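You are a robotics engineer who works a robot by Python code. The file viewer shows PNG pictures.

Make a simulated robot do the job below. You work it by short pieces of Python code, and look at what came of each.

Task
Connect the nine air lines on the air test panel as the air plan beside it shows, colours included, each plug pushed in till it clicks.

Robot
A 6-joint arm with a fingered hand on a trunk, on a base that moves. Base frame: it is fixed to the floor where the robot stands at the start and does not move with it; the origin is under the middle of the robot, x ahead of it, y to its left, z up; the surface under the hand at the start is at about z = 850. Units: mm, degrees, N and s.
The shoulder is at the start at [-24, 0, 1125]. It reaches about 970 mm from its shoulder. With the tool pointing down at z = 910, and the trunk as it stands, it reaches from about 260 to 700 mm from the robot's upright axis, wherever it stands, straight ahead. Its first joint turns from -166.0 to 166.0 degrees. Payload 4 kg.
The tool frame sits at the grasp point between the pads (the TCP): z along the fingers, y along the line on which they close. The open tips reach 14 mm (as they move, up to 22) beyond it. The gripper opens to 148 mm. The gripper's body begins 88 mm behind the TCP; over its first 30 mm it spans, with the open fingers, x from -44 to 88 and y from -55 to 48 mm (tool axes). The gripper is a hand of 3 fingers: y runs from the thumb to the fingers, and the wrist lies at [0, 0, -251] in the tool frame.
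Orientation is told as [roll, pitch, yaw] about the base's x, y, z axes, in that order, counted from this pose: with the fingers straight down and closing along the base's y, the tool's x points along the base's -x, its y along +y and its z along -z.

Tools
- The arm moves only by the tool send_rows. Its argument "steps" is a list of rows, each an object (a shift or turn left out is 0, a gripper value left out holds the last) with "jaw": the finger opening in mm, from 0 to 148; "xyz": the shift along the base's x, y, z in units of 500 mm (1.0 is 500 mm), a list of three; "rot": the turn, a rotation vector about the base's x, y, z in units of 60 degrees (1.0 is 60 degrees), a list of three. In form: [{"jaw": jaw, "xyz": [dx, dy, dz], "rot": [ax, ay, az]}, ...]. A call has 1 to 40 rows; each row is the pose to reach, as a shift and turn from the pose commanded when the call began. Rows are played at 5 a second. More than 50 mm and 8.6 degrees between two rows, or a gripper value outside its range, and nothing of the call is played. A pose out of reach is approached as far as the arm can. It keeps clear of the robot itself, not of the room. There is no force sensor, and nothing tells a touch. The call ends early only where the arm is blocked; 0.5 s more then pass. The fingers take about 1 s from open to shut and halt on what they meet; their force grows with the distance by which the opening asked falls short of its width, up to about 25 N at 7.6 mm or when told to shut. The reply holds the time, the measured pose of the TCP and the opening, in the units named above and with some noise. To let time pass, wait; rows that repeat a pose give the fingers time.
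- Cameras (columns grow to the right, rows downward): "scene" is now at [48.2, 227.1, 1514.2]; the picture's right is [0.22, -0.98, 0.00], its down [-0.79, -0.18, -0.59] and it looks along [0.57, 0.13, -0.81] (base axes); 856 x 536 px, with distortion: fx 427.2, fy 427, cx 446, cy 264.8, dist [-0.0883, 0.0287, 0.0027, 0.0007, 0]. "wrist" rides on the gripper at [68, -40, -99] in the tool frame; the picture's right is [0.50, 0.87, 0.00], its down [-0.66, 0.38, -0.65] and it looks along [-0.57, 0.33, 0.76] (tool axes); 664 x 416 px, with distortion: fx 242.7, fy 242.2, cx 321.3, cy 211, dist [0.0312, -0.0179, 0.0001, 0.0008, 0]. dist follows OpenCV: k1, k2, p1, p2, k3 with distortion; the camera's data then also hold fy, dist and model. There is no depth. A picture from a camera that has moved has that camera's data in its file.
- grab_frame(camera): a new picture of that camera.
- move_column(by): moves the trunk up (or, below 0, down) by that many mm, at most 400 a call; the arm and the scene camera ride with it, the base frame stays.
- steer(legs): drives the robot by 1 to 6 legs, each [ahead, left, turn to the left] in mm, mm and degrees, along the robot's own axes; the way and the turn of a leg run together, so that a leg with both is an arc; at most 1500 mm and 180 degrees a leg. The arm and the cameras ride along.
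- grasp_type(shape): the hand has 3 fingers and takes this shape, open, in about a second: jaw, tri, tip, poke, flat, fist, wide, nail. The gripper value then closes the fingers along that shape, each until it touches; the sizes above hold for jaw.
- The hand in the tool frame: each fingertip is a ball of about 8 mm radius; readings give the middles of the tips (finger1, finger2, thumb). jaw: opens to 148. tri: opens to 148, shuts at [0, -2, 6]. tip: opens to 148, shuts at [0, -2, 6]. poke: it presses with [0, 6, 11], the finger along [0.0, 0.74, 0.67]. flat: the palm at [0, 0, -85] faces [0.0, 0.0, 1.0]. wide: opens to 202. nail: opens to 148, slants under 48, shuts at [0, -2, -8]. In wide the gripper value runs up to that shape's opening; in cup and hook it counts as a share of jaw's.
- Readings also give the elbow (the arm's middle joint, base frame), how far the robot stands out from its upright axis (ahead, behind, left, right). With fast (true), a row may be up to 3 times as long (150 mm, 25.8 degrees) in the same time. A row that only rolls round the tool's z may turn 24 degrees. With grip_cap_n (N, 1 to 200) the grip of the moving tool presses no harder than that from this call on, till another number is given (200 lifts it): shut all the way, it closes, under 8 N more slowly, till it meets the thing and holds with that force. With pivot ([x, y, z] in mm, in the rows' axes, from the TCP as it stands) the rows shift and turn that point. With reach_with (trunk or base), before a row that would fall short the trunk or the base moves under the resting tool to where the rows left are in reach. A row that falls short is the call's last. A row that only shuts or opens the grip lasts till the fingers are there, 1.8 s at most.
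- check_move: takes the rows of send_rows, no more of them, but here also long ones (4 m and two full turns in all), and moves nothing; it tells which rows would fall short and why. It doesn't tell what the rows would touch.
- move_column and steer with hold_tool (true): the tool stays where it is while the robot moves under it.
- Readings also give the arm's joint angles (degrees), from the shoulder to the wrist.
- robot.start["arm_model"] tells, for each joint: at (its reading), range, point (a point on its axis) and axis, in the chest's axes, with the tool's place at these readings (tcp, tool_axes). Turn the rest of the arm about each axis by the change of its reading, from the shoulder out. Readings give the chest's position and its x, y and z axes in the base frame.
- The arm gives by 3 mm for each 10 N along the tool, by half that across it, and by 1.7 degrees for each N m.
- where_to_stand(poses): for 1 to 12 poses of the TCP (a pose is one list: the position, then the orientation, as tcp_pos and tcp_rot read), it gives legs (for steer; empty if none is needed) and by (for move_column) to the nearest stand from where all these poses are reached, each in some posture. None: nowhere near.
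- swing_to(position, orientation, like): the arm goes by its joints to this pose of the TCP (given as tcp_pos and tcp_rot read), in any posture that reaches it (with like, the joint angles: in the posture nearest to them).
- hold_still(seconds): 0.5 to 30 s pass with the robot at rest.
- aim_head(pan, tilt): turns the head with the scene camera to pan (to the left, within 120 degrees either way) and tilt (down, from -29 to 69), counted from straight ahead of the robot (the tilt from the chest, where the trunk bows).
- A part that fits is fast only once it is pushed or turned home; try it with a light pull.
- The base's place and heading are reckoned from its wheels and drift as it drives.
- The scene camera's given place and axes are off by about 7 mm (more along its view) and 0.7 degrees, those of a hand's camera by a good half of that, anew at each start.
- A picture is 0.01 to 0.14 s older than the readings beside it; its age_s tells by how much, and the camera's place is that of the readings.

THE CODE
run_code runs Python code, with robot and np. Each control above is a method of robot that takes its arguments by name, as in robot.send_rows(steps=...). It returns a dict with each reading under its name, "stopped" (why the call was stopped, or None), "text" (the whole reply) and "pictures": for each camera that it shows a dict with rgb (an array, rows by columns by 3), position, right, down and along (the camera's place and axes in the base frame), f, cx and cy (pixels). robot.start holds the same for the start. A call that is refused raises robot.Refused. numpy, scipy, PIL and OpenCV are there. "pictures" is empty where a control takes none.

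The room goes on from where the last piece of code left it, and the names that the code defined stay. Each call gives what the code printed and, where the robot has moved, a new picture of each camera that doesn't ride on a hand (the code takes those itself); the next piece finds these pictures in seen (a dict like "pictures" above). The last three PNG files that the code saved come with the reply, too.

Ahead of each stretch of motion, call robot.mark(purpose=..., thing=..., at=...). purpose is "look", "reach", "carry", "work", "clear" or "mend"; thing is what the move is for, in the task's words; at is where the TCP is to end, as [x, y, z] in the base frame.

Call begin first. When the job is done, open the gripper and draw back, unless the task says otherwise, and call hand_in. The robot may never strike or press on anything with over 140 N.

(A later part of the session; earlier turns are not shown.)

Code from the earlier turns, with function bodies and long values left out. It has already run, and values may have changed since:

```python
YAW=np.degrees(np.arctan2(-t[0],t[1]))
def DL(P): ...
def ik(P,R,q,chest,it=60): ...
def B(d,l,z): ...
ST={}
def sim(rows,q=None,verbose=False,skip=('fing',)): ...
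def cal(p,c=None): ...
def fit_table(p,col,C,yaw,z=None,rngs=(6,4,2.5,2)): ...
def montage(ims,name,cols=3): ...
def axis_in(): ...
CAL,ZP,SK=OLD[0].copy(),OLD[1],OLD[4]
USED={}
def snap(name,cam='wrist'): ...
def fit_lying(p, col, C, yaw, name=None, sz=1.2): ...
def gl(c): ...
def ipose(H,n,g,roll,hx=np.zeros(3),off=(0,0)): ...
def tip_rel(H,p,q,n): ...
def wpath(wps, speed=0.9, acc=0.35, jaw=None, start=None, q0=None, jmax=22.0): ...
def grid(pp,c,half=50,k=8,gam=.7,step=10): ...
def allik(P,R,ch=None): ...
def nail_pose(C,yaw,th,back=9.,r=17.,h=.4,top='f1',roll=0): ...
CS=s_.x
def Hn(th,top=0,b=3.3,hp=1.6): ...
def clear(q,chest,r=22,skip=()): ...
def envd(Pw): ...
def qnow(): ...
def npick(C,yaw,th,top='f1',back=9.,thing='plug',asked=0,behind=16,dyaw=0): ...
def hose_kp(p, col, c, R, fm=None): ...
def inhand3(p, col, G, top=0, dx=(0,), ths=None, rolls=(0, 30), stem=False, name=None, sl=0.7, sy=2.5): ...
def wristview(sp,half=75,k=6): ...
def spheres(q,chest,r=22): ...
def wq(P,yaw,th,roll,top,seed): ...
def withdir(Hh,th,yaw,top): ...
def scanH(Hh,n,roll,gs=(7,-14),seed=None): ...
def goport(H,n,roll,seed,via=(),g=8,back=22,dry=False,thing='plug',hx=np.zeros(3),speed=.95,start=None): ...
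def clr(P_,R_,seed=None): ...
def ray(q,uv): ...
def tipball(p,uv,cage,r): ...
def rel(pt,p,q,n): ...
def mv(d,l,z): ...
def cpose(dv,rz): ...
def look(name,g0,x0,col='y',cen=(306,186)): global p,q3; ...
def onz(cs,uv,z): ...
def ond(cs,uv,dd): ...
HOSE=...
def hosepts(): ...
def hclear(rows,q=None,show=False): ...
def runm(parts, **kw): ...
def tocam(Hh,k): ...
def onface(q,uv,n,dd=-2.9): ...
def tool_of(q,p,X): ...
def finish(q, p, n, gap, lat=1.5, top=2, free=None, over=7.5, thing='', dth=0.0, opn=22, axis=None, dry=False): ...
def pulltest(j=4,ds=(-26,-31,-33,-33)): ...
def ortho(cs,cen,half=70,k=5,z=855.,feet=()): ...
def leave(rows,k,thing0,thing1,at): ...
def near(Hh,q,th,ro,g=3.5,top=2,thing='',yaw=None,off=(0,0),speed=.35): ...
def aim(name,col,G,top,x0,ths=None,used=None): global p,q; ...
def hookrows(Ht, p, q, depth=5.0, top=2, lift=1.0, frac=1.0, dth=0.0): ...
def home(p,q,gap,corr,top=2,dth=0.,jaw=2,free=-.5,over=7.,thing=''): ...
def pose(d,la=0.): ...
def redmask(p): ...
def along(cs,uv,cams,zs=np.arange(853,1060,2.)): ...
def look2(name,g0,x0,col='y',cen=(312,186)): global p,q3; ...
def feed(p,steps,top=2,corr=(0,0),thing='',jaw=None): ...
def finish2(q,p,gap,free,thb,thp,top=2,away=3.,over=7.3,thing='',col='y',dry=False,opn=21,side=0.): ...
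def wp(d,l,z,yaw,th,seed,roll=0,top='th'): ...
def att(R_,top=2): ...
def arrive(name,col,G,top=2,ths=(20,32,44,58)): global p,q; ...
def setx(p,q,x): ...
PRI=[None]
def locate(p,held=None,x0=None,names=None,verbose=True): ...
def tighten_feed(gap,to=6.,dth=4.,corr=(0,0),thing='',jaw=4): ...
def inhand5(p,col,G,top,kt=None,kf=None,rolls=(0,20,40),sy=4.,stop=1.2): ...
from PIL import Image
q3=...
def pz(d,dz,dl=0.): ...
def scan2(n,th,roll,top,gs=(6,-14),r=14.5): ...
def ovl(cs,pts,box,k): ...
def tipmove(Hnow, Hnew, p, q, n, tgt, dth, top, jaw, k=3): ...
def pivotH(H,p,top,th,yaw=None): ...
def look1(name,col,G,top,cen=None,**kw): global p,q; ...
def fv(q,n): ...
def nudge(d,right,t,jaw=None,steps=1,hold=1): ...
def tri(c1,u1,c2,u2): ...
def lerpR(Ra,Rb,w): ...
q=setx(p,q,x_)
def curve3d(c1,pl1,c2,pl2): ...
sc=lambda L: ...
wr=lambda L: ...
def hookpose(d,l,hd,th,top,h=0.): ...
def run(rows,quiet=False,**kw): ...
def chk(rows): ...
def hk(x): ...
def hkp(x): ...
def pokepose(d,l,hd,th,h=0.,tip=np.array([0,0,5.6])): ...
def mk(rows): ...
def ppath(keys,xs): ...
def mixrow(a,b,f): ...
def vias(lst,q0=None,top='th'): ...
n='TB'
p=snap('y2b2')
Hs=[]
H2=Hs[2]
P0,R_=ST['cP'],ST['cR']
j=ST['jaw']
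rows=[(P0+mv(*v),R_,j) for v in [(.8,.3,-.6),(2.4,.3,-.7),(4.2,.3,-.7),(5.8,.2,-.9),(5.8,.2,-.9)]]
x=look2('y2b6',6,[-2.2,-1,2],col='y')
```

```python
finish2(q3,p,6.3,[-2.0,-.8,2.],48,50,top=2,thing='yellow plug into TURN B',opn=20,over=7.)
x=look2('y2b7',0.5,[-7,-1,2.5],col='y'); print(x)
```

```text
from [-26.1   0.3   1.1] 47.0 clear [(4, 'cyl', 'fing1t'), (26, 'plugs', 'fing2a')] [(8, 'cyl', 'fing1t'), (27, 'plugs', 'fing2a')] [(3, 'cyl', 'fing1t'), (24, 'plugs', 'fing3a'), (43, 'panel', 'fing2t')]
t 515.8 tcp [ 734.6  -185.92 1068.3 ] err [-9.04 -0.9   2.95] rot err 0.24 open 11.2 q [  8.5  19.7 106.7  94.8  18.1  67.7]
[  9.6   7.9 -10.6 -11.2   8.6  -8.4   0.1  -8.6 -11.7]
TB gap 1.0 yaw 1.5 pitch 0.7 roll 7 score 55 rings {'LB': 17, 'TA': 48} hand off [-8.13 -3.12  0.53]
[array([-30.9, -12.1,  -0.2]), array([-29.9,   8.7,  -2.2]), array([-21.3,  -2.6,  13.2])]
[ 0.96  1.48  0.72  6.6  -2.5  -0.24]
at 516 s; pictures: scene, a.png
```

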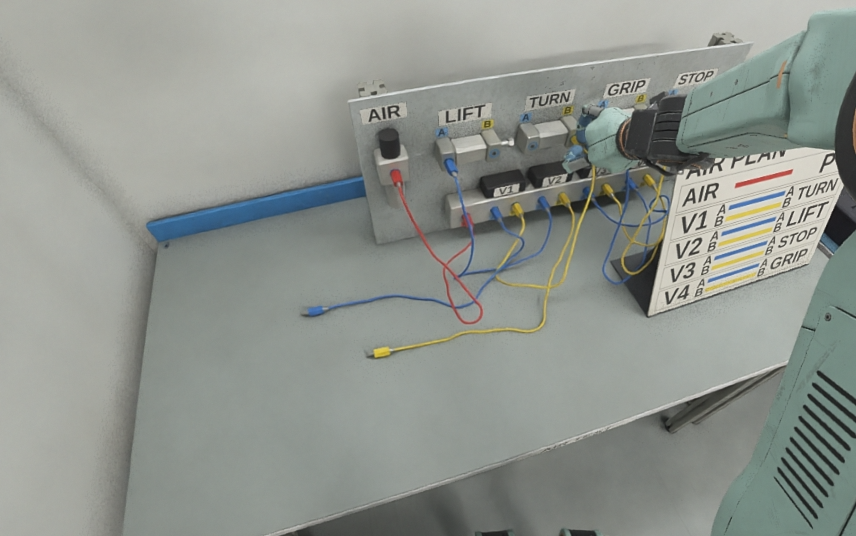

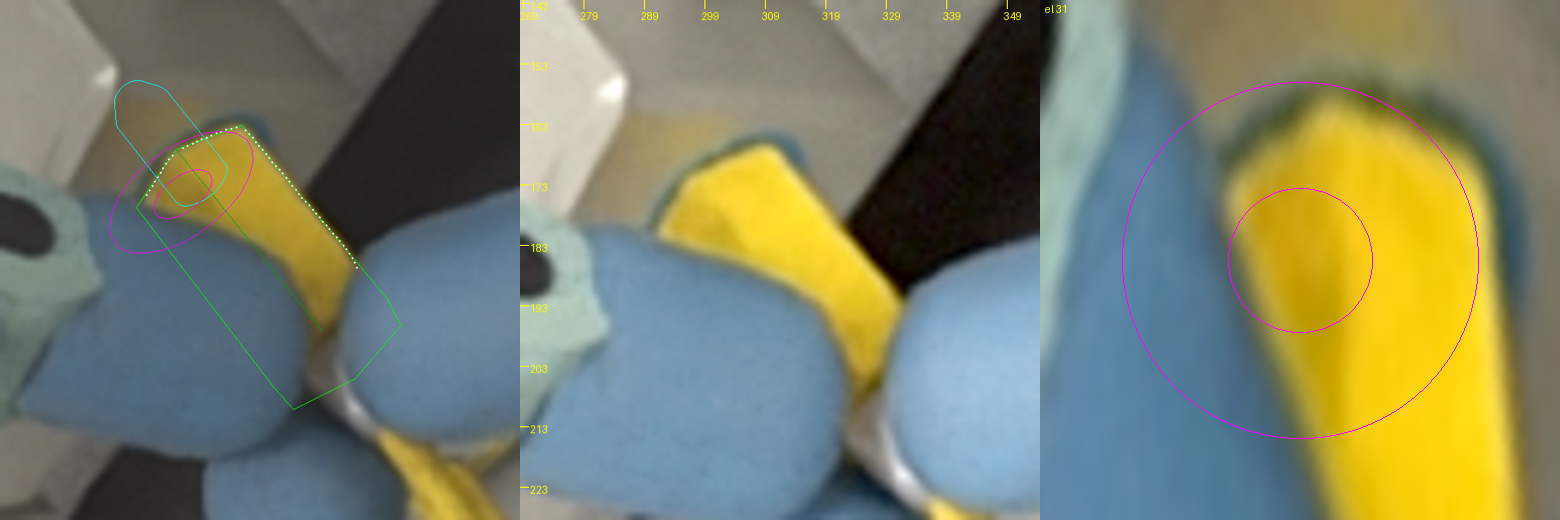

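```python
pulltest(4,(-27,-31,-33.5,-33.5)); x=look2('y2b8',0.5,[-1,-1,2],col='y'); print(x)
Image.fromarray(p['rgb']).resize((1328,832),Image.BICUBIC).save('w.png')
```

```text
t 517.1 tcp [ 731.05 -183.49 1068.2 ] err [-0.89  1.4   2.85] rot err 0.11 open 8.0 q [  8.9  19.  107.8  96.7  18.6  65.6]
[ 10.7   5.1  -9.5 -11.9   6.2  -6.5   0.4  -9.6  -9.7]
TB gap 0.3 yaw -1.1 pitch 2.3 roll 4 score 54 rings {'LB': 32, 'TA': 48} hand off [-1.35 -3.57  3.87]
[array([-33.4, -13.3,   5.1]), array([-31.6,   9.2,   1.4]), array([-23.9,  -2.7,  16. ])]
[ 0.28 -1.05  2.3   3.96 -1.61 -0.07]
at 517 s; pictures: scene, a.png, w.png
```

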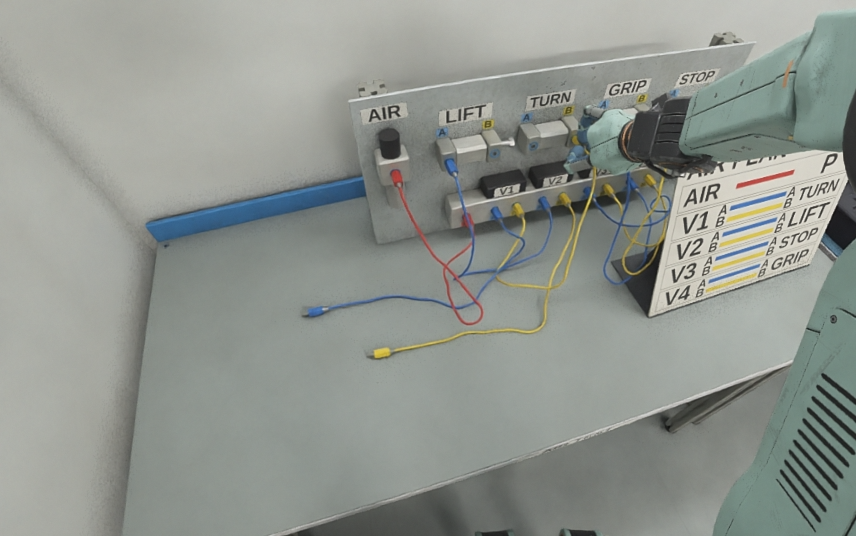

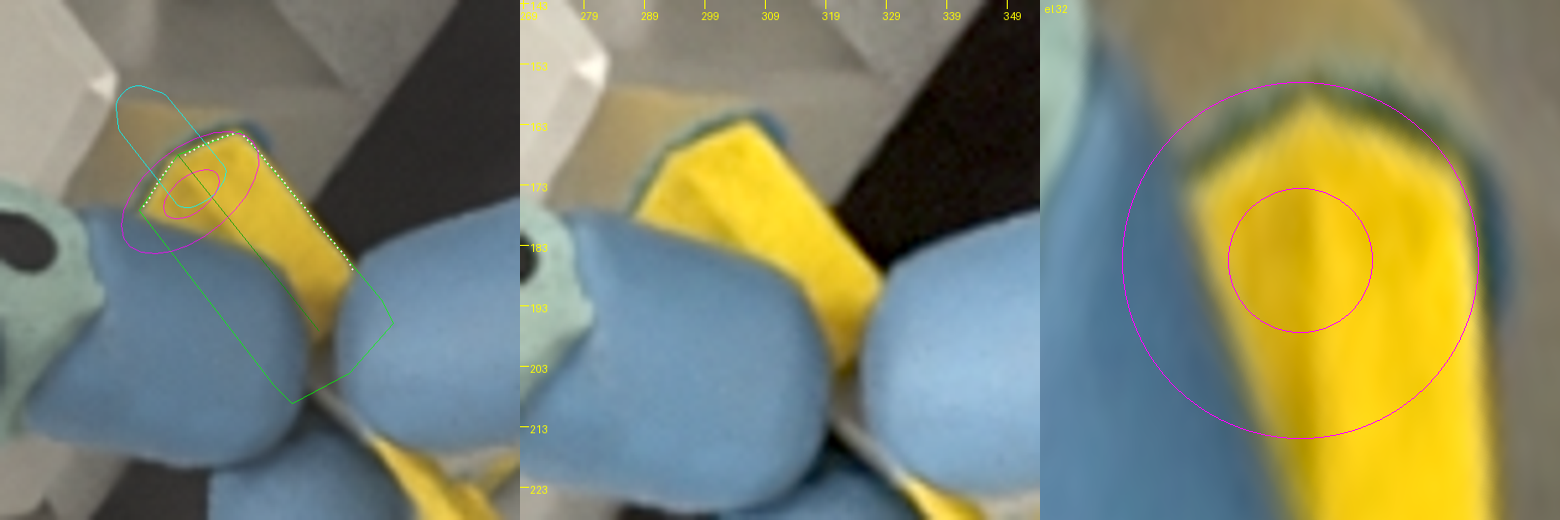

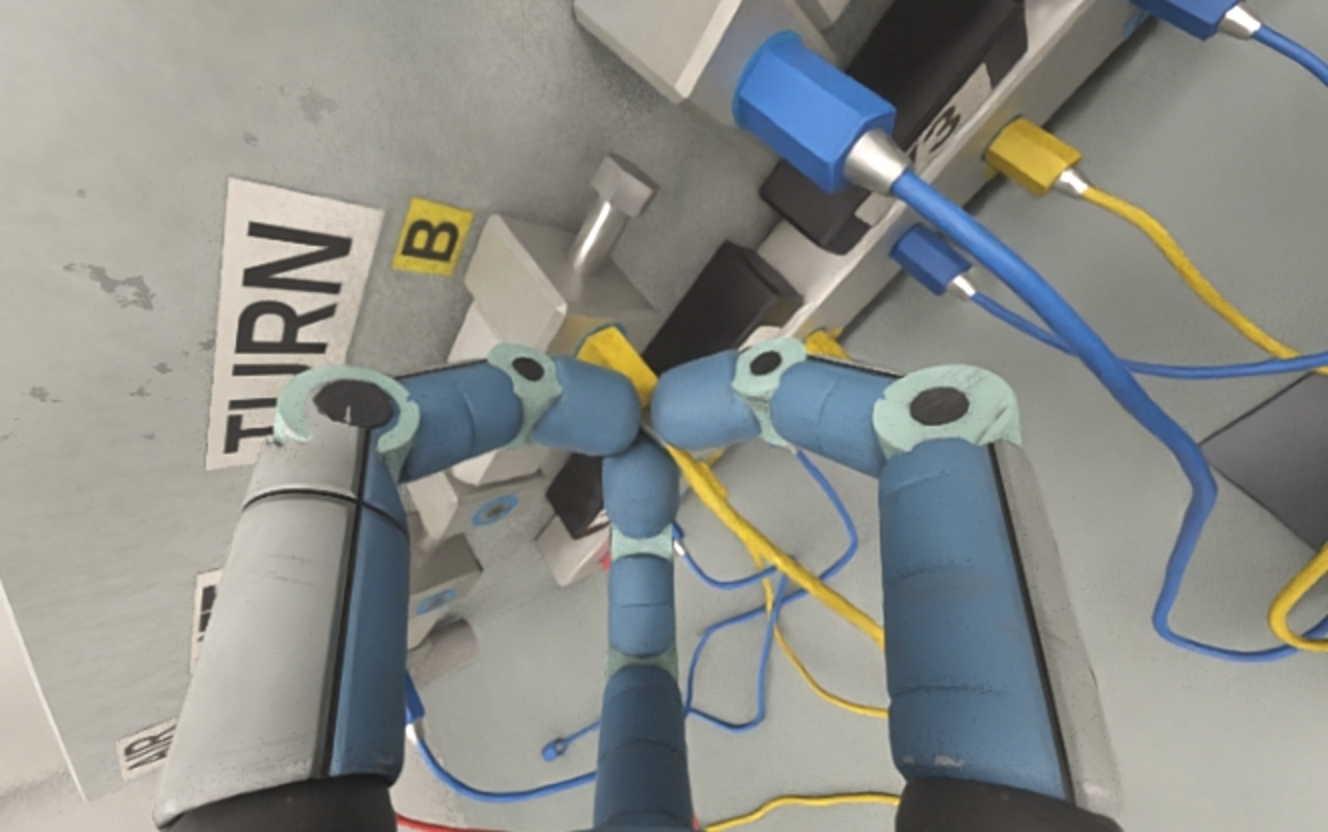

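```python
USED['TB']=1
s=seen['scene']; cs=cal(s,CS)
f=fit_table(cs,'b',B(672,322,ZP),YAW+101); print(DL(f[0]),f[1]-YAW,f[3])
f2=fit_table(cs,'y',B(564,228,ZP),YAW+92); print(DL(f2[0]),f2[1]-YAW,f2[3])
ortho(cs,(640,130),240,2,z=857.).save('a.png')
C,yw=f[0]+B(2,-2,0),f[1]
HOSE['TB']=[[721,-185,1068],[695,-180,1055],[660,-165,1000],[625,-140,920],[605,-110,870]]
for dy in (-6,-13):
  for th in (39,36):
    Pg,Rg=nail_pose(C,yw+dy,th,back=7.5,top='th')
    for q_ in allik(Pg,Rg):
        if q_[3]>0: print(dy,th,q_.round(0),clear(q_,ST['ch'],r=21.5)[1:3]); hclear([(Pg,Rg,27),(Pg+[0,0,17],Rg,27)],q=q_)
```

```text
[674.9  322.06 859.92] 87.09467113671184 0.12219033089421918
[560.27 224.17 859.92] 84.28057797204683 0.08780846152195232
-6 39 [-31.  48.  89.  62.  36.  61.] [(32, 'plugs', 'wrist'), (54, 'reg', 'wrist')]
hoses {'LA': (81, 'wrist', 0), 'AIR': (3, 'wrist', 0), '2A': (137, 'wrist6', 0), 'GA': (353, 'wrist', 0), '2B': (304, 'wrist', 0), '1B': (156, 'hand-120', 0), 'TB': (278, 'wrist', 0)}
-6 36 [-32.  48.  89.  56.  35.  67.] [(39, 'plugs', 'wrist'), (58, 'reg', 'wrist')]
hoses {'LA': (89, 'wrist', 0), 'AIR': (9, 'wrist', 0), '2A': (148, 'wrist6', 0), 'GA': (365, 'wrist', 0), '2B': (318, 'wrist', 0), '1B': (161, 'hand-110', 0), 'TB': (290, 'wrist', 0)}
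-13 39 [-32.  47.  94.  70.  31.  59.] [(45, 'plugs', 'wrist'), (70, 'reg', 'wrist')]
hoses {'LA': (94, 'wrist', 0), 'AIR': (21, 'wrist', 0), '2A': (138, 'wrist6', 0), 'GA': (358, 'wrist', 0), '2B': (305, 'wrist', 0), '1B': (152, 'wrist6', 0), 'TB': (282, 'wrist', 0)}
-13 36 [-33.  46.  92.  63.  30.  67.] [(54, 'plugs', 'wrist'), (73, 'reg', 'wrist')]
hoses {'LA': (100, 'wrist', 0), 'AIR': (23, 'wrist', 0), '2A': (148, 'wrist6', 0), 'GA': (369, 'wrist', 0), '2B': (318, 'wrist', 0), '1B': (161, 'hand-110', 0), 'TB': (294, 'wrist', 0)}
at 517 s; pictures: a.png
```

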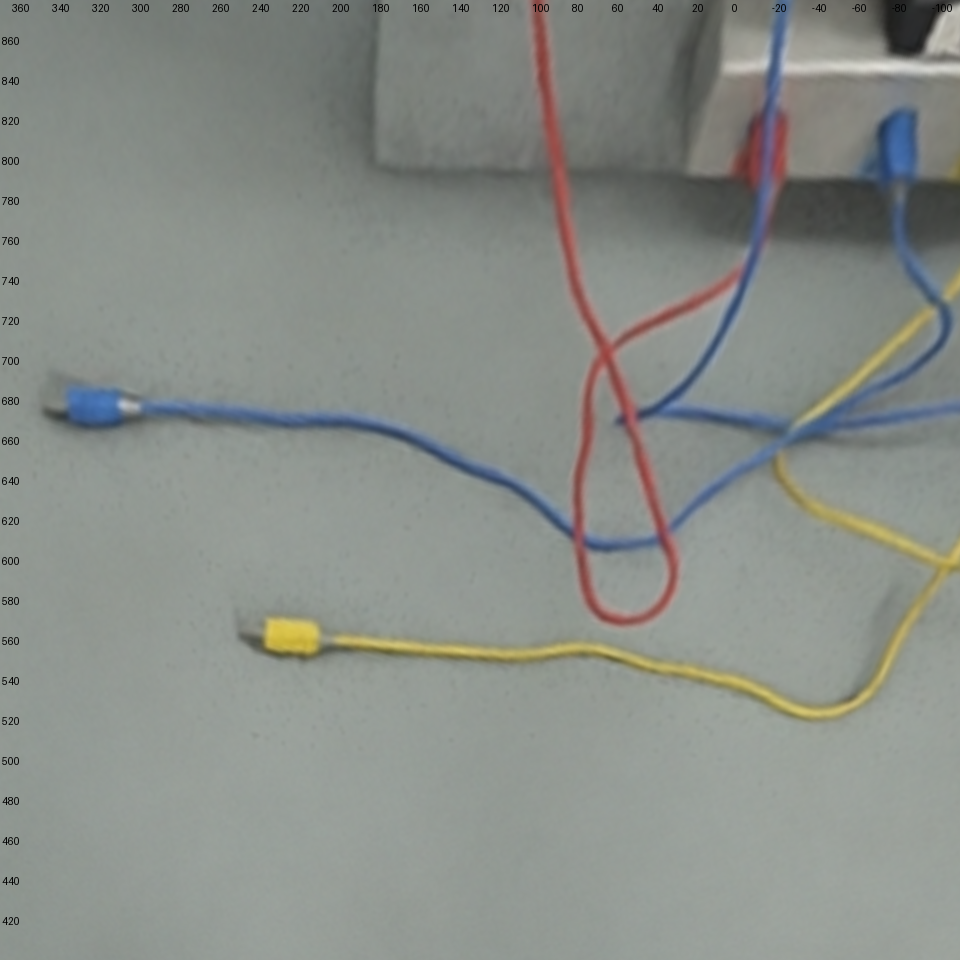

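```python
P0,R_=ST['cP'],ST['cR']; u=ST['u']
rel_rows=[(P0+u*1.5-axis_in()*.5,R_,17),(P0+u*14-axis_in()*5,R_,22)]
dy=-10
Pg,Rg=nail_pose(C,yw+dy,39,back=7.5,top='th'); Pa=Pg+[0,0,17]; qa=ik(Pa,Rg,np.array([-32,47,92,66,33,60.]),ST['ch'])[0]
via=vias([(690,-160,1092,4,46,4),(615,-85,1065,18,42,2),(555,40,1015,40,39,0),(565,175,975,58,39,0),(630,280,925,72,39,0)])+[(Pa,qa)]
rows=wpath(via,speed=.95,jaw=27,start=rel_rows[-1]); rows[-1]=(Pa,Rg,27)
rows=rel_rows+rows
sim(rows,verbose=True); hclear(rows[3:]); chk(rows)
```

```text
(690, -160, 1092, 4) [  9.  11. 113.  76.  20.  82.] 0.0
(615, -85, 1065, 18) [  8.   5. 125.  76.  28.  71.] 0.0
(555, 40, 1015, 40) [ -2.   5. 135.  78.  32.  56.] 0.0
(565, 175, 975, 58) [-19.  15. 130.  83.  29.  48.] 0.0
(630, 280, 925, 72) [-29.  32. 109.  72.  31.  57.] 0.0
0 [ 731.44 -184.84 1066.85] [  8.91  19.16 107.76  96.82  18.71  65.53] 0.0 0 (42, 'sign', 'hand-120')
1 [ 726.94 -184.36 1079.34] [  9.14  17.48 108.05  92.59  18.78  69.85] 0.0 4 (39, 'sign', 'hand-120')
2 [ 713.92 -177.41 1087.82] [  9.13  15.05 109.21  83.35  18.96  76.94] 0.0 9 (40, 'sign', 'hand-110')
3 [ 686.43 -157.26 1091.83] [  8.73  10.95 113.38  76.09  19.86  81.44] 0.0 7 (52, 'sign', 'hand-110')
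4 [ 652.01 -127.1  1082.26] [  8.91   7.56 119.28  75.87  23.52  77.52] 0.0 6 (58, 'sign', 'cam')
5 [ 621.75  -94.1  1068.54] [  8.6    5.42 124.31  75.77  27.21  72.24] 0.0 5 (70, 'sign', 'cam')
6 [ 595.97  -57.74 1054.12] [  6.88   3.89 128.8   75.92  29.21  67.29] 0.0 5 (98, 'sign', 'cam')
7 [ 572.83  -20.21 1038.36] [  4.42   3.26 132.64  76.5   30.7   62.3 ] 0.0 5 (134, 'sign', 'cam')
8 [ 557.15   20.65 1021.99] [  0.63   4.1  134.96  77.35  31.64  57.63] 0.0 5 (167, 'plugs', 'cam')
9 [ 555.43   64.92 1007.15] [ -4.87   6.64 134.78  78.66  31.53  53.88] 0.0 5 (136, 'plugs', 'cam')
10 [557.94 110.02 994.74] [-11.03   9.47 133.7   80.92  30.44  50.58] 0.0 6 (115, 'plugs', 'cam')
11 [562.34 154.86 981.91] [-17.03  12.96 131.54  82.85  29.37  48.35] 0.0 6 (107, 'plugs', 'cam')
12 [571.62 197.86 966.3 ] [-22.07  17.81 127.31  82.31  29.32  48.65] 0.0 5 (85, 'plugs', 'cam')
13 [593.8  235.83 950.39] [-25.81  23.78 120.1   78.23  29.97  51.61] 0.0 7 (64, 'plugs', 'cam')
14 [620.91 269.48 932.37] [-28.59  30.17 111.64  73.12  30.9   55.38] 0.0 8 (69, 'plugs', 'cam')
15 [647.64 299.12 907.96] [-30.6   37.1  102.8   68.77  32.08  58.72] 0.0 9 (70, 'plugs', 'wrist6')
16 [667.63 316.97 886.23] [-31.5   42.53  95.9   65.81  33.23  61.08] 0.0 7 (49, 'plugs', 'wrist')
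17 [677.86 324.28 874.42] [-31.77  45.32  92.3   64.34  33.88  62.29] 0.0 4 (41, 'plugs', 'wrist')
rows 18 end q [-31.77  45.32  92.3   64.34  33.88  62.29] max dq 9 max err 0.0 clear (39, 'sign', 'hand-120', 1)
hoses {'LA': (75, 'fing4a', 7), 'AIR': (16, 'wrist', 14), '2A': (117, 'fing4a', 9), 'GA': (70, 'fing2a', 0), '2B': (160, 'fing0a', 0), '1B': (119, 'fing2a', 9), 'TB': (31, 'fing0a', 0)}
every row is in reach
fingertips at the last pose, as now bent (base frame): [[563.0, 496.0, 880.0], [541.0, 495.0, 878.0], [553.0, 507.0, 891.0]]
at 517 s; pictures: scene
```

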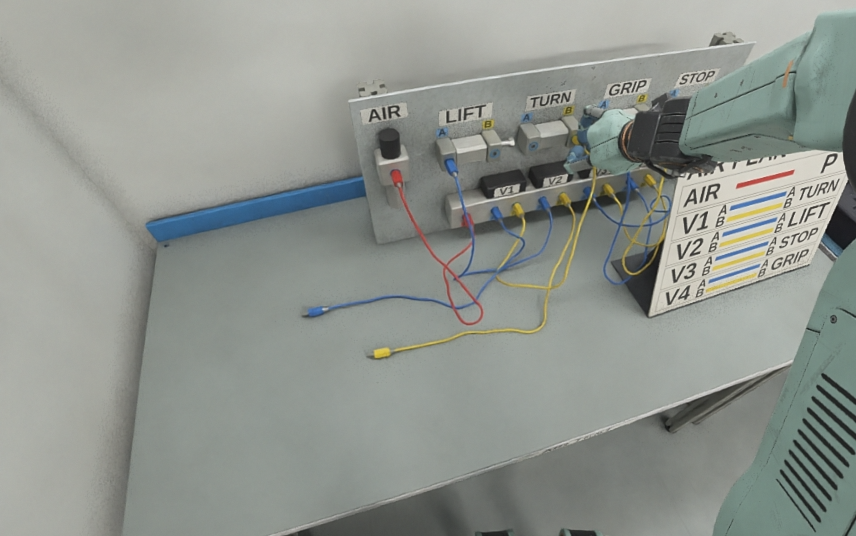

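```python
leave(rows,3,'yellow plug in TURN B','blue plug for TURN A',Pg); print(ST['tips'].ravel())
p=snap('b1b0'); fb=fit_lying(p,'b',C,yw,sz=.6)
montage([fb[2],Image.fromarray(p['rgb']).resize((996,624))],'a.png',2)
```

```text
t 521.8 tcp [673.86 323.46 877.5 ] err [-4.   -0.82  3.08] rot err 0.51 open 26.0 q [-31.9  44.9  92.8  64.2  34.   62.6]
[ 18.4  11.2  -8.1 -18.6  10.4  -7.6  -0.3 -20.5  -8.8]
plug [678.19 318.99 859.93] yaw 87.5 edges 33 13 False rms 0.2
at 522 s; pictures: scene, a.png
```

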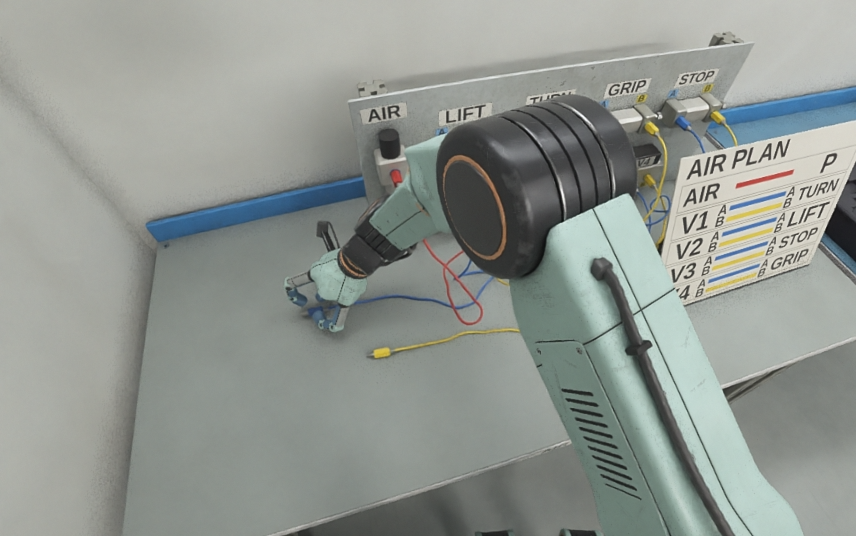

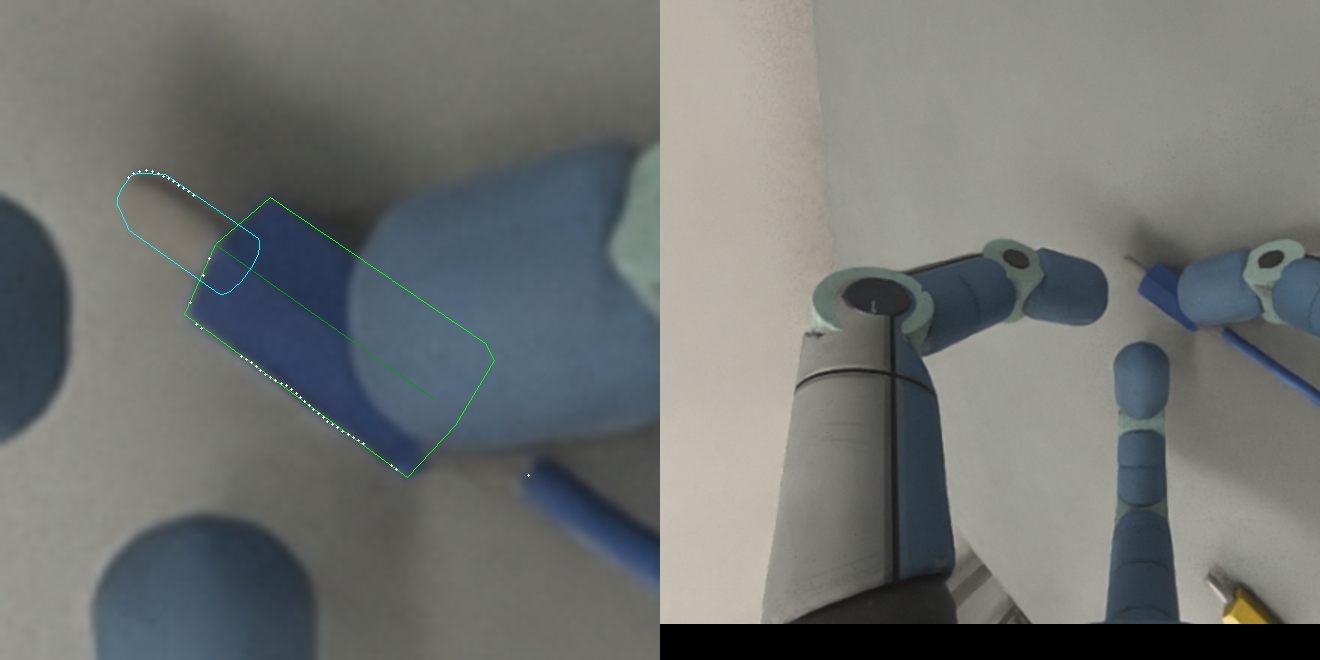

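```python
C,yw=fb[0].copy(),fb[1]; C[2]=ZP
Pg,Rg,G=npick(C,yw,39,'th',back=7.5,thing='blue plug for TURN A',asked=8,behind=2,dyaw=-8)
p=snap('b1b1'); Hh,im=inhand5(p,'b',G,2,sy=8)
montage([im,grid(p,(312,186),half=50,k=7)],'a.png',2)
```

```text
t 523.7 tcp [676.27 322.1  857.2 ] err [-2.7  -1.14  1.38] rot err 0.19 open 14.7 q [-31.3  47.7  90.6  63.7  35.2  60.6]
closed [ 12.7   6.5  -8.3 -13.2   5.6  -8.8  -0.1 -11.3 -10.7]
fit c [-0.7  0.4 -3.3] yaw 1.9 th 37.4 tip [20.5  1.3 12.9] tips [ -8.  -12.9   0.1  -6.8  13.    1.7   5.1  -0.8  13.2] score [1, 1, 1]
at 524 s; pictures: scene, a.png
```

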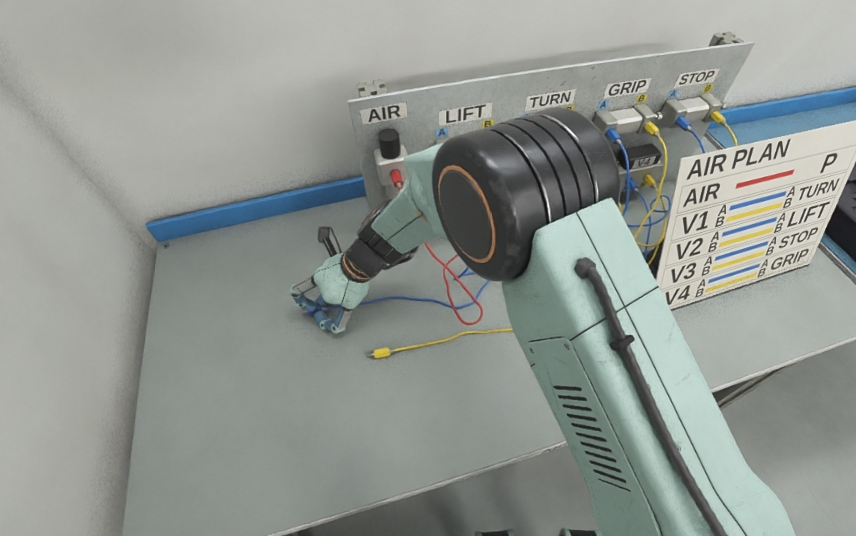

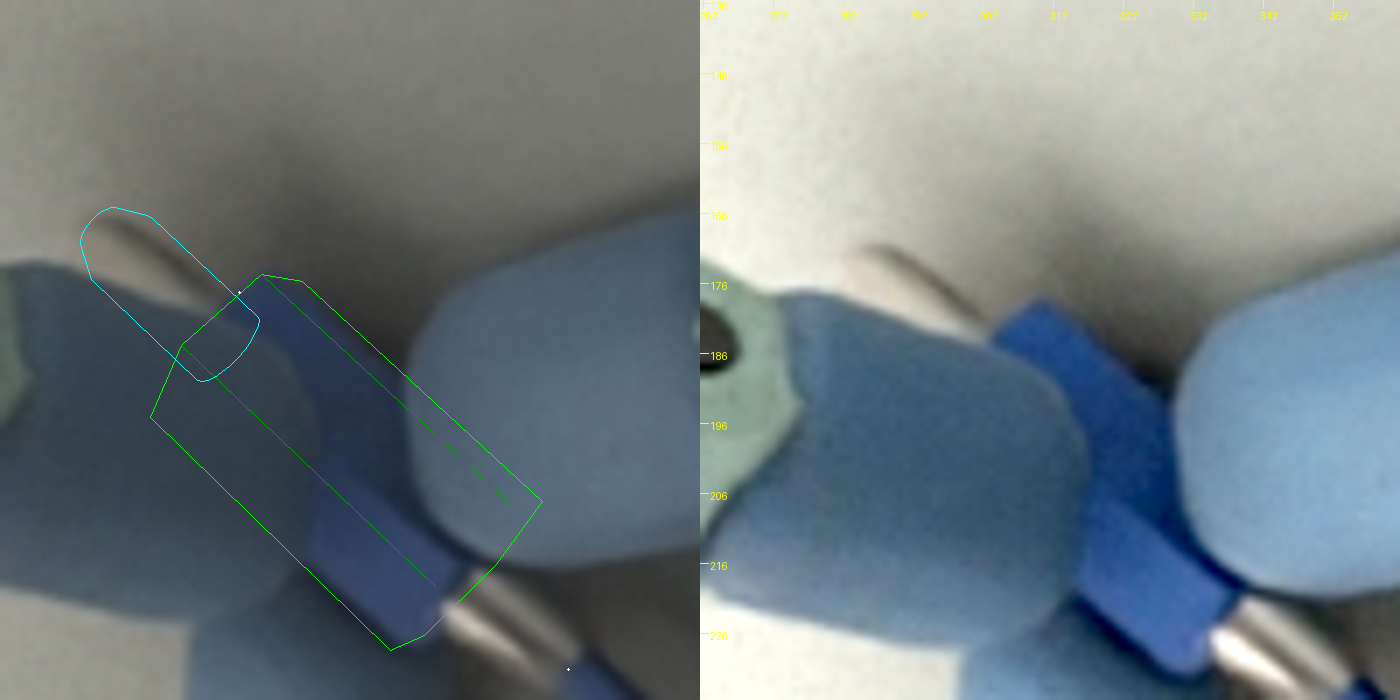

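```python
n='TA'; ro=0; PRI[0]=[-2.0,-.7,2.0]
Hd=withdir(Hn(37,2,b=4.5),43,0,2); P1,R1=ipose(Hd,n,9,ro); print([q_.round(0) for q_ in allik(P1,R1)])
lift=[(ST['cP']+[0,0,5],ST['cR'],8),(ST['cP']+[0,0,16],ST['cR'],8)]
via=vias([(635,310,902,79,39,0),(540,232,918,82,39,0),(465,120,918,82,39,0),(460,15,928,66,39,0),(520,-45,985,42,39,0),(615,-80,1048,18,41,0)])
rows=goport(Hd,n,ro,np.array([0,17,106,55,12,110.]),via=via,back=24,g=9,dry=2,start=lift[-1],speed=.9); hclear(rows); print(DL(P1)); chk(lift+rows)
```

```text
[array([ -0.,  15., 110.,  65.,  12., 104.])]
(635, 310, 902, 79) [-31.  38. 102.  67.  34.  57.] 0.0
(540, 232, 918, 82) [-24.  27. 123.  73.  36.  39.] 0.0
(465, 120, 918, 82) [ -6.  21. 136.  69.  41.  23.] 0.0
(460, 15, 928, 66) [ 12.  18. 139.  69.  44.  22.] 0.0
(520, -45, 985, 42) [ 15.  11. 135.  74.  41.  43.] 0.0
(615, -80, 1048, 18) [  8.   7. 125.  77.  28.  71.] 0.0
0 [666.5  321.28 883.01] [-31.56  43.79  93.97  63.43  35.06  61.29] 0.0 4 (24, 'table', 'fing1b')
1 [639.4  311.78 900.44] [-31.46  38.85 101.05  66.27  34.09  57.85] 0.0 7 (41, 'table', 'fing1b')
2 [602.95 290.67 910.17] [-29.94  34.12 109.23  69.51  34.44  51.62] 0.0 8 (51, 'table', 'fing1a')
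3 [570.19 262.77 915.79] [-27.25  30.15 116.56  71.99  35.28  44.84] 0.0 7 (57, 'table', 'fing1a')
4 [539.85 231.83 918.  ] [-23.74  26.91 122.94  73.1   36.31  38.48] 0.0 6 (59, 'table', 'fing1b')
5 [510.51 199.81 918.  ] [-19.5   24.42 128.22  72.21  37.7   32.6 ] 0.0 6 (59, 'table', 'fing1b')
6 [483.64 165.75 918.  ] [-14.18  22.43 132.72  70.54  39.41  27.17] 0.0 5 (59, 'table', 'fing1b')
7 [465.93 126.41 918.  ] [ -7.28  21.13 135.98  69.19  41.14  23.54] 0.0 7 (59, 'table', 'fing1b')
8 [462.33  83.18 919.36] [  0.35  20.41 137.46  68.98  42.55  22.73] 0.0 8 (60, 'table', 'fing1a')
9 [460.43  40.03 923.7 ] [  7.81  19.43 138.35  68.88  43.7   22.29] 0.0 7 (64, 'table', 'fing1a')
10 [463.54   1.31 933.71] [ 13.55  17.38 138.67  69.18  43.87  23.45] 0.0 6 (75, 'table', 'fing1b')
11 [480.31 -18.49 950.64] [ 14.91  14.65 137.9   70.69  43.14  29.31] 0.0 6 (92, 'table', 'fing1b')
12 [500.93 -33.48 969.06] [ 15.06  12.26 136.53  72.35  42.13  36.39] 0.0 7 (110, 'table', 'fing1b')
13 [524.78 -47.67 988.88] [ 14.59  10.28 134.48  73.81  40.64  44.24] 0.0 8 (110, 'sign', 'cam')
14 [ 552.85  -59.97 1011.48] [ 12.95   8.25 131.95  75.13  37.54  52.77] 0.0 9 (94, 'sign', 'cam')
15 [ 582.83  -69.93 1032.7 ] [ 10.52   6.98 129.    76.18  33.21  61.55] 0.0 9 (83, 'sign', 'cam')
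16 [ 613.67  -79.56 1047.6 ] [  7.92   7.24 125.47  76.68  28.29  70.44] 0.0 9 (74, 'sign', 'cam')
17 [ 645.07  -90.72 1055.78] [  4.94   8.64 121.63  76.31  21.76  79.12] 0.0 9 (71, 'sign', 'cam')
18 [ 676.89 -101.31 1061.86] [  1.83  10.71 117.62  75.22  14.5   87.76] 0.0 9 (55, 'cyl', 'fing2t')
19 [ 704.79 -105.11 1063.67] [  0.24  13.52 113.33  72.49  11.86  96.77] 0.0 9 (28, 'cyl', 'fing2t')
20 [ 721.52 -105.26 1063.67] [ -0.43  15.49 110.    65.15  11.82 103.52] 0.0 7 (13, 'cyl', 'fing2t')
rows 21 end q [ -0.43  15.49 110.    65.15  11.82 103.52] max dq 9 max err 0.0 clear (13, 'cyl', 'fing2t', 20)
hoses {'LA': (91, 'wrist', 0), 'AIR': (23, 'fing4a', 7), '2A': (126, 'fing4a', 5), 'GA': (97, 'fing4a', 20), '2B': (140, 'fing2a', 20), '1B': (99, 'fing4a', 5), 'TB': (32, 'fing4a', 20)}
[ 721.52 -105.26 1063.67]
every row is in reach
fingertips at the last pose, as now bent (base frame): [[712.0, 91.0, 1068.0], [705.0, 116.0, 1069.0], [719.0, 107.0, 1081.0]]
at 524 s; pictures: scene
```

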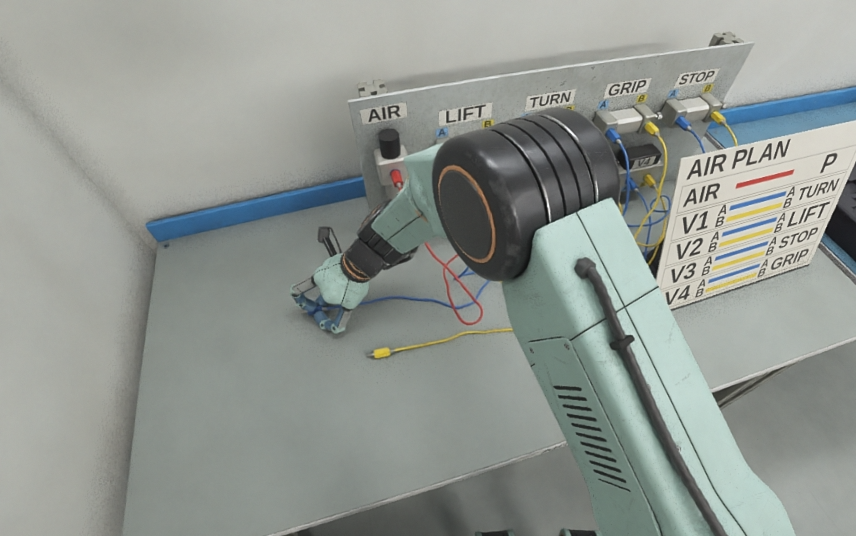

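```python
robot.mark(purpose='carry',thing='blue plug to TURN A',at=[float(v) for v in P1])
rows=[(a_,b_,8) for a_,b_,_ in rows]
run(lift+rows[:15],grip_cap_n=15); print(ST['tips'].ravel())
p=snap('b1b2'); Image.fromarray(p['rgb']).resize((1328,832),Image.BICUBIC).save('w.png')
Hm,im=inhand5(p,'b',withdir(Hn(37,2,b=4.5),42,0,2),2,sy=8); montage([im,grid(p,(312,186),half=50,k=7)],'a.png',2)
```

```text
t 527.7 tcp [ 550.82  -59.95 1013.1 ] err [-2.03  0.02  1.62] rot err 0.24 open 13.0 q [ 13.1   7.7 132.1  73.9  37.8  53.8]
[ 12.7   6.5  -8.3 -13.2   5.6  -8.8  -0.5  -9.5 -11.7]
fit c [-1.   0.1 -2.2] yaw 0.1 th 46.6 tip [17.3  0.2 17.1] tips [ -8.2 -12.8   0.2  -7.9  13.1   1.2   0.4   0.3  14.1] score [26, 26, 26]
at 528 s; pictures: scene, w.png, a.png
```

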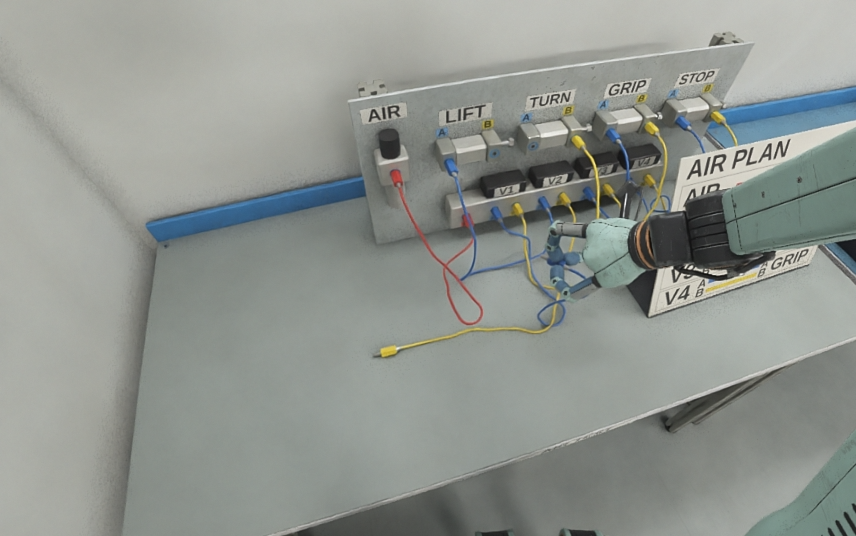

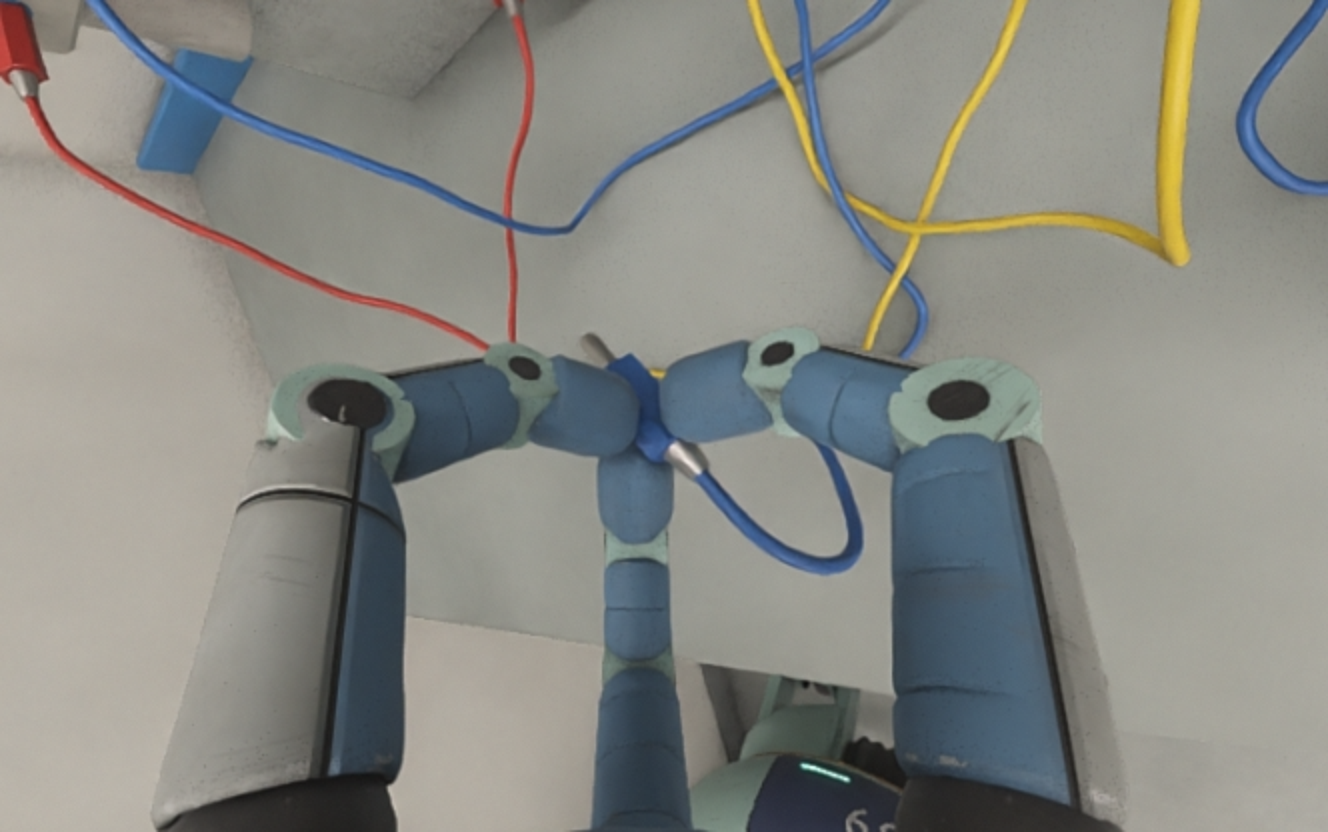

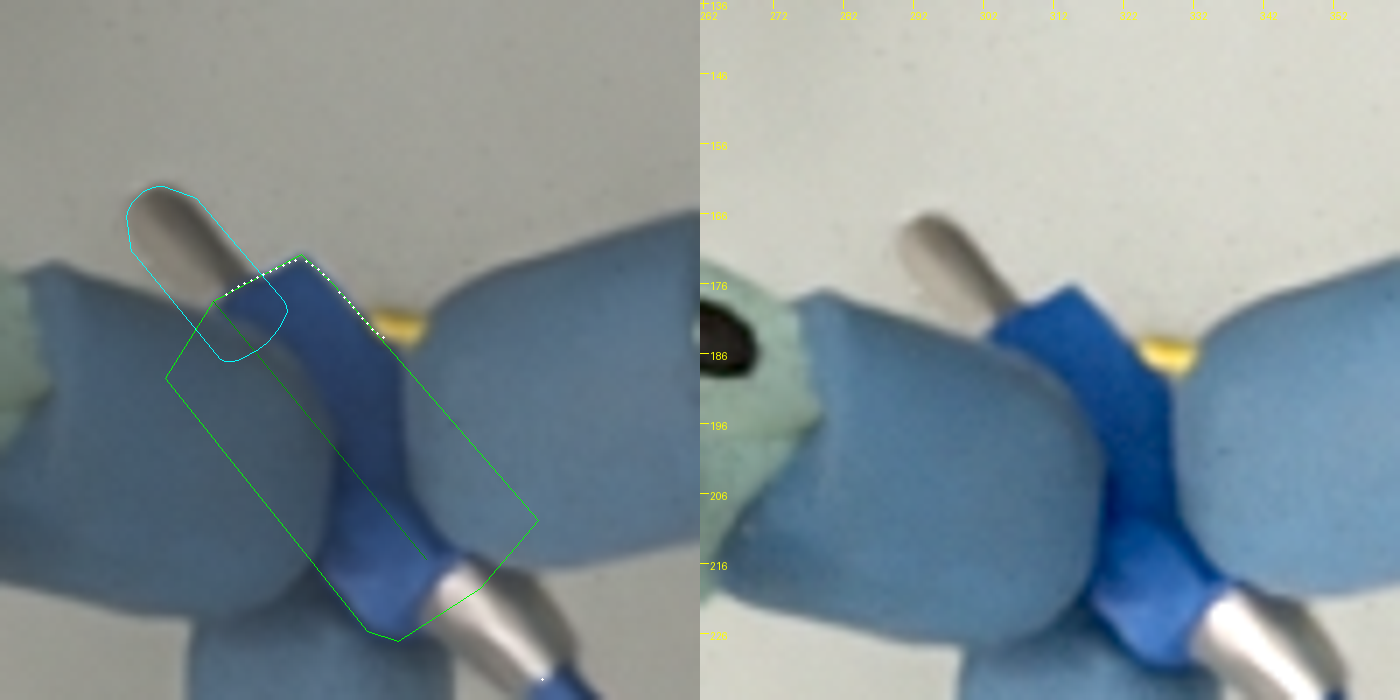

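```python
ro=-2; Hd=withdir(Hm,46,0,2); P1,R1=ipose(Hd,n,9,ro)
rows=goport(Hd,n,ro,np.array([0,15,110,75,13,95.]),via=via[-1:],back=24,g=9,dry=2,speed=.9); hclear(rows); chk(rows)
rows=[(a_,b_,8) for a_,b_,_ in rows]
robot.mark(purpose='carry',thing='blue plug to TURN A',at=[float(v) for v in P1])
run(rows+[rows[-1]]); print(ST['tips'].ravel())
H1=look1('b1b3','b',Hm,2,sy=8,stop=.7,kt=np.array([292.7,168.6])); print(tip_rel(Hm,p,q,n)); Image.fromarray(p['rgb']).resize((1328,832),Image.BICUBIC).save('w.png')
```

```text
0 [ 561.77  -62.92 1018.66] [ 12.18   7.65 131.05  75.15  36.26  56.64] 0.0 3 (90, 'sign', 'cam')
1 [ 581.84  -69.44 1032.38] [ 10.5    6.93 128.98  75.55  33.25  63.85] 0.0 7 (81, 'sign', 'cam')
2 [ 617.27  -80.73 1048.77] [  7.63   7.37 125.05  76.81  27.71  71.05] 0.0 7 (73, 'sign', 'cam')
3 [ 648.15  -91.88 1057.86] [  5.21   8.69 122.23  82.67  21.94  72.96] 0.0 6 (70, 'sign', 'cam')
4 [ 675.13 -101.03 1063.85] [  3.1   10.43 119.42  89.6   16.99  74.06] 0.0 7 (58, 'cyl', 'fing2t')
5 [ 703.93 -105.26 1066.23] [  1.39  13.2  115.3   92.53  14.09  76.97] 0.0 4 (32, 'cyl', 'fing2t')
6 [ 720.82 -105.41 1066.23] [  0.73  15.16 111.96  86.57  13.62  82.94] 0.0 6 (17, 'cyl', 'fing1t')
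rows 7 end q [  0.73  15.16 111.96  86.57  13.62  82.94] max dq 7 max err 0.0 clear (17, 'cyl', 'fing1t', 6)
hoses {'LA': (97, 'fing4b', 6), 'AIR': (129, 'fing2b', 0), '2A': (130, 'fing2a', 6), 'GA': (96, 'fing4a', 6), '2B': (141, 'fing2a', 6), '1B': (130, 'fing0b', 6), 'TB': (32, 'fing4a', 6)}
every row is in reach
fingertips at the last pose, as now bent (base frame): [[711.0, 91.0, 1070.0], [705.0, 116.0, 1072.0], [717.0, 106.0, 1083.0]]
t 529.5 tcp [ 719.12 -104.18 1068.1 ] err [-1.7   1.23  1.87] rot err 0.6 open 12.9 q [  0.8  14.7 112.2  85.1  13.9  84.7]
[ 12.7   6.5  -8.3 -13.2   5.6  -8.8   0.  -11.3 -11.4]
fit c [-1.  -0.1 -2.6] yaw -0.2 th 46.3 tip [17.5 -0.2 16.7] tips [ -7.9 -12.6   0.   -7.7  13.3   0.9   2.1   0.2  15. ] score [28, 28, 28]
hand off [-1.08 -0.34  1.54  0.1   0.19 -0.33] sd [0.51 0.36 0.58] {'LB': 48, 'TA': 48} score 80
tip (array([-10.28,  -0.78,   1.86]), array([-1.12, -0.44, -0.47])) off [-1.08 -0.34  1.54] [array([-45. , -12.7,   1.6]), array([-44.6,  13.1,   3.6]), array([-34.8,  -0.7,  17. ])]
(array([-10.07,  -0.38,   1.47]), array([-0.83, -0.72,  1.59]))
at 530 s; pictures: scene, a.png, w.png
```

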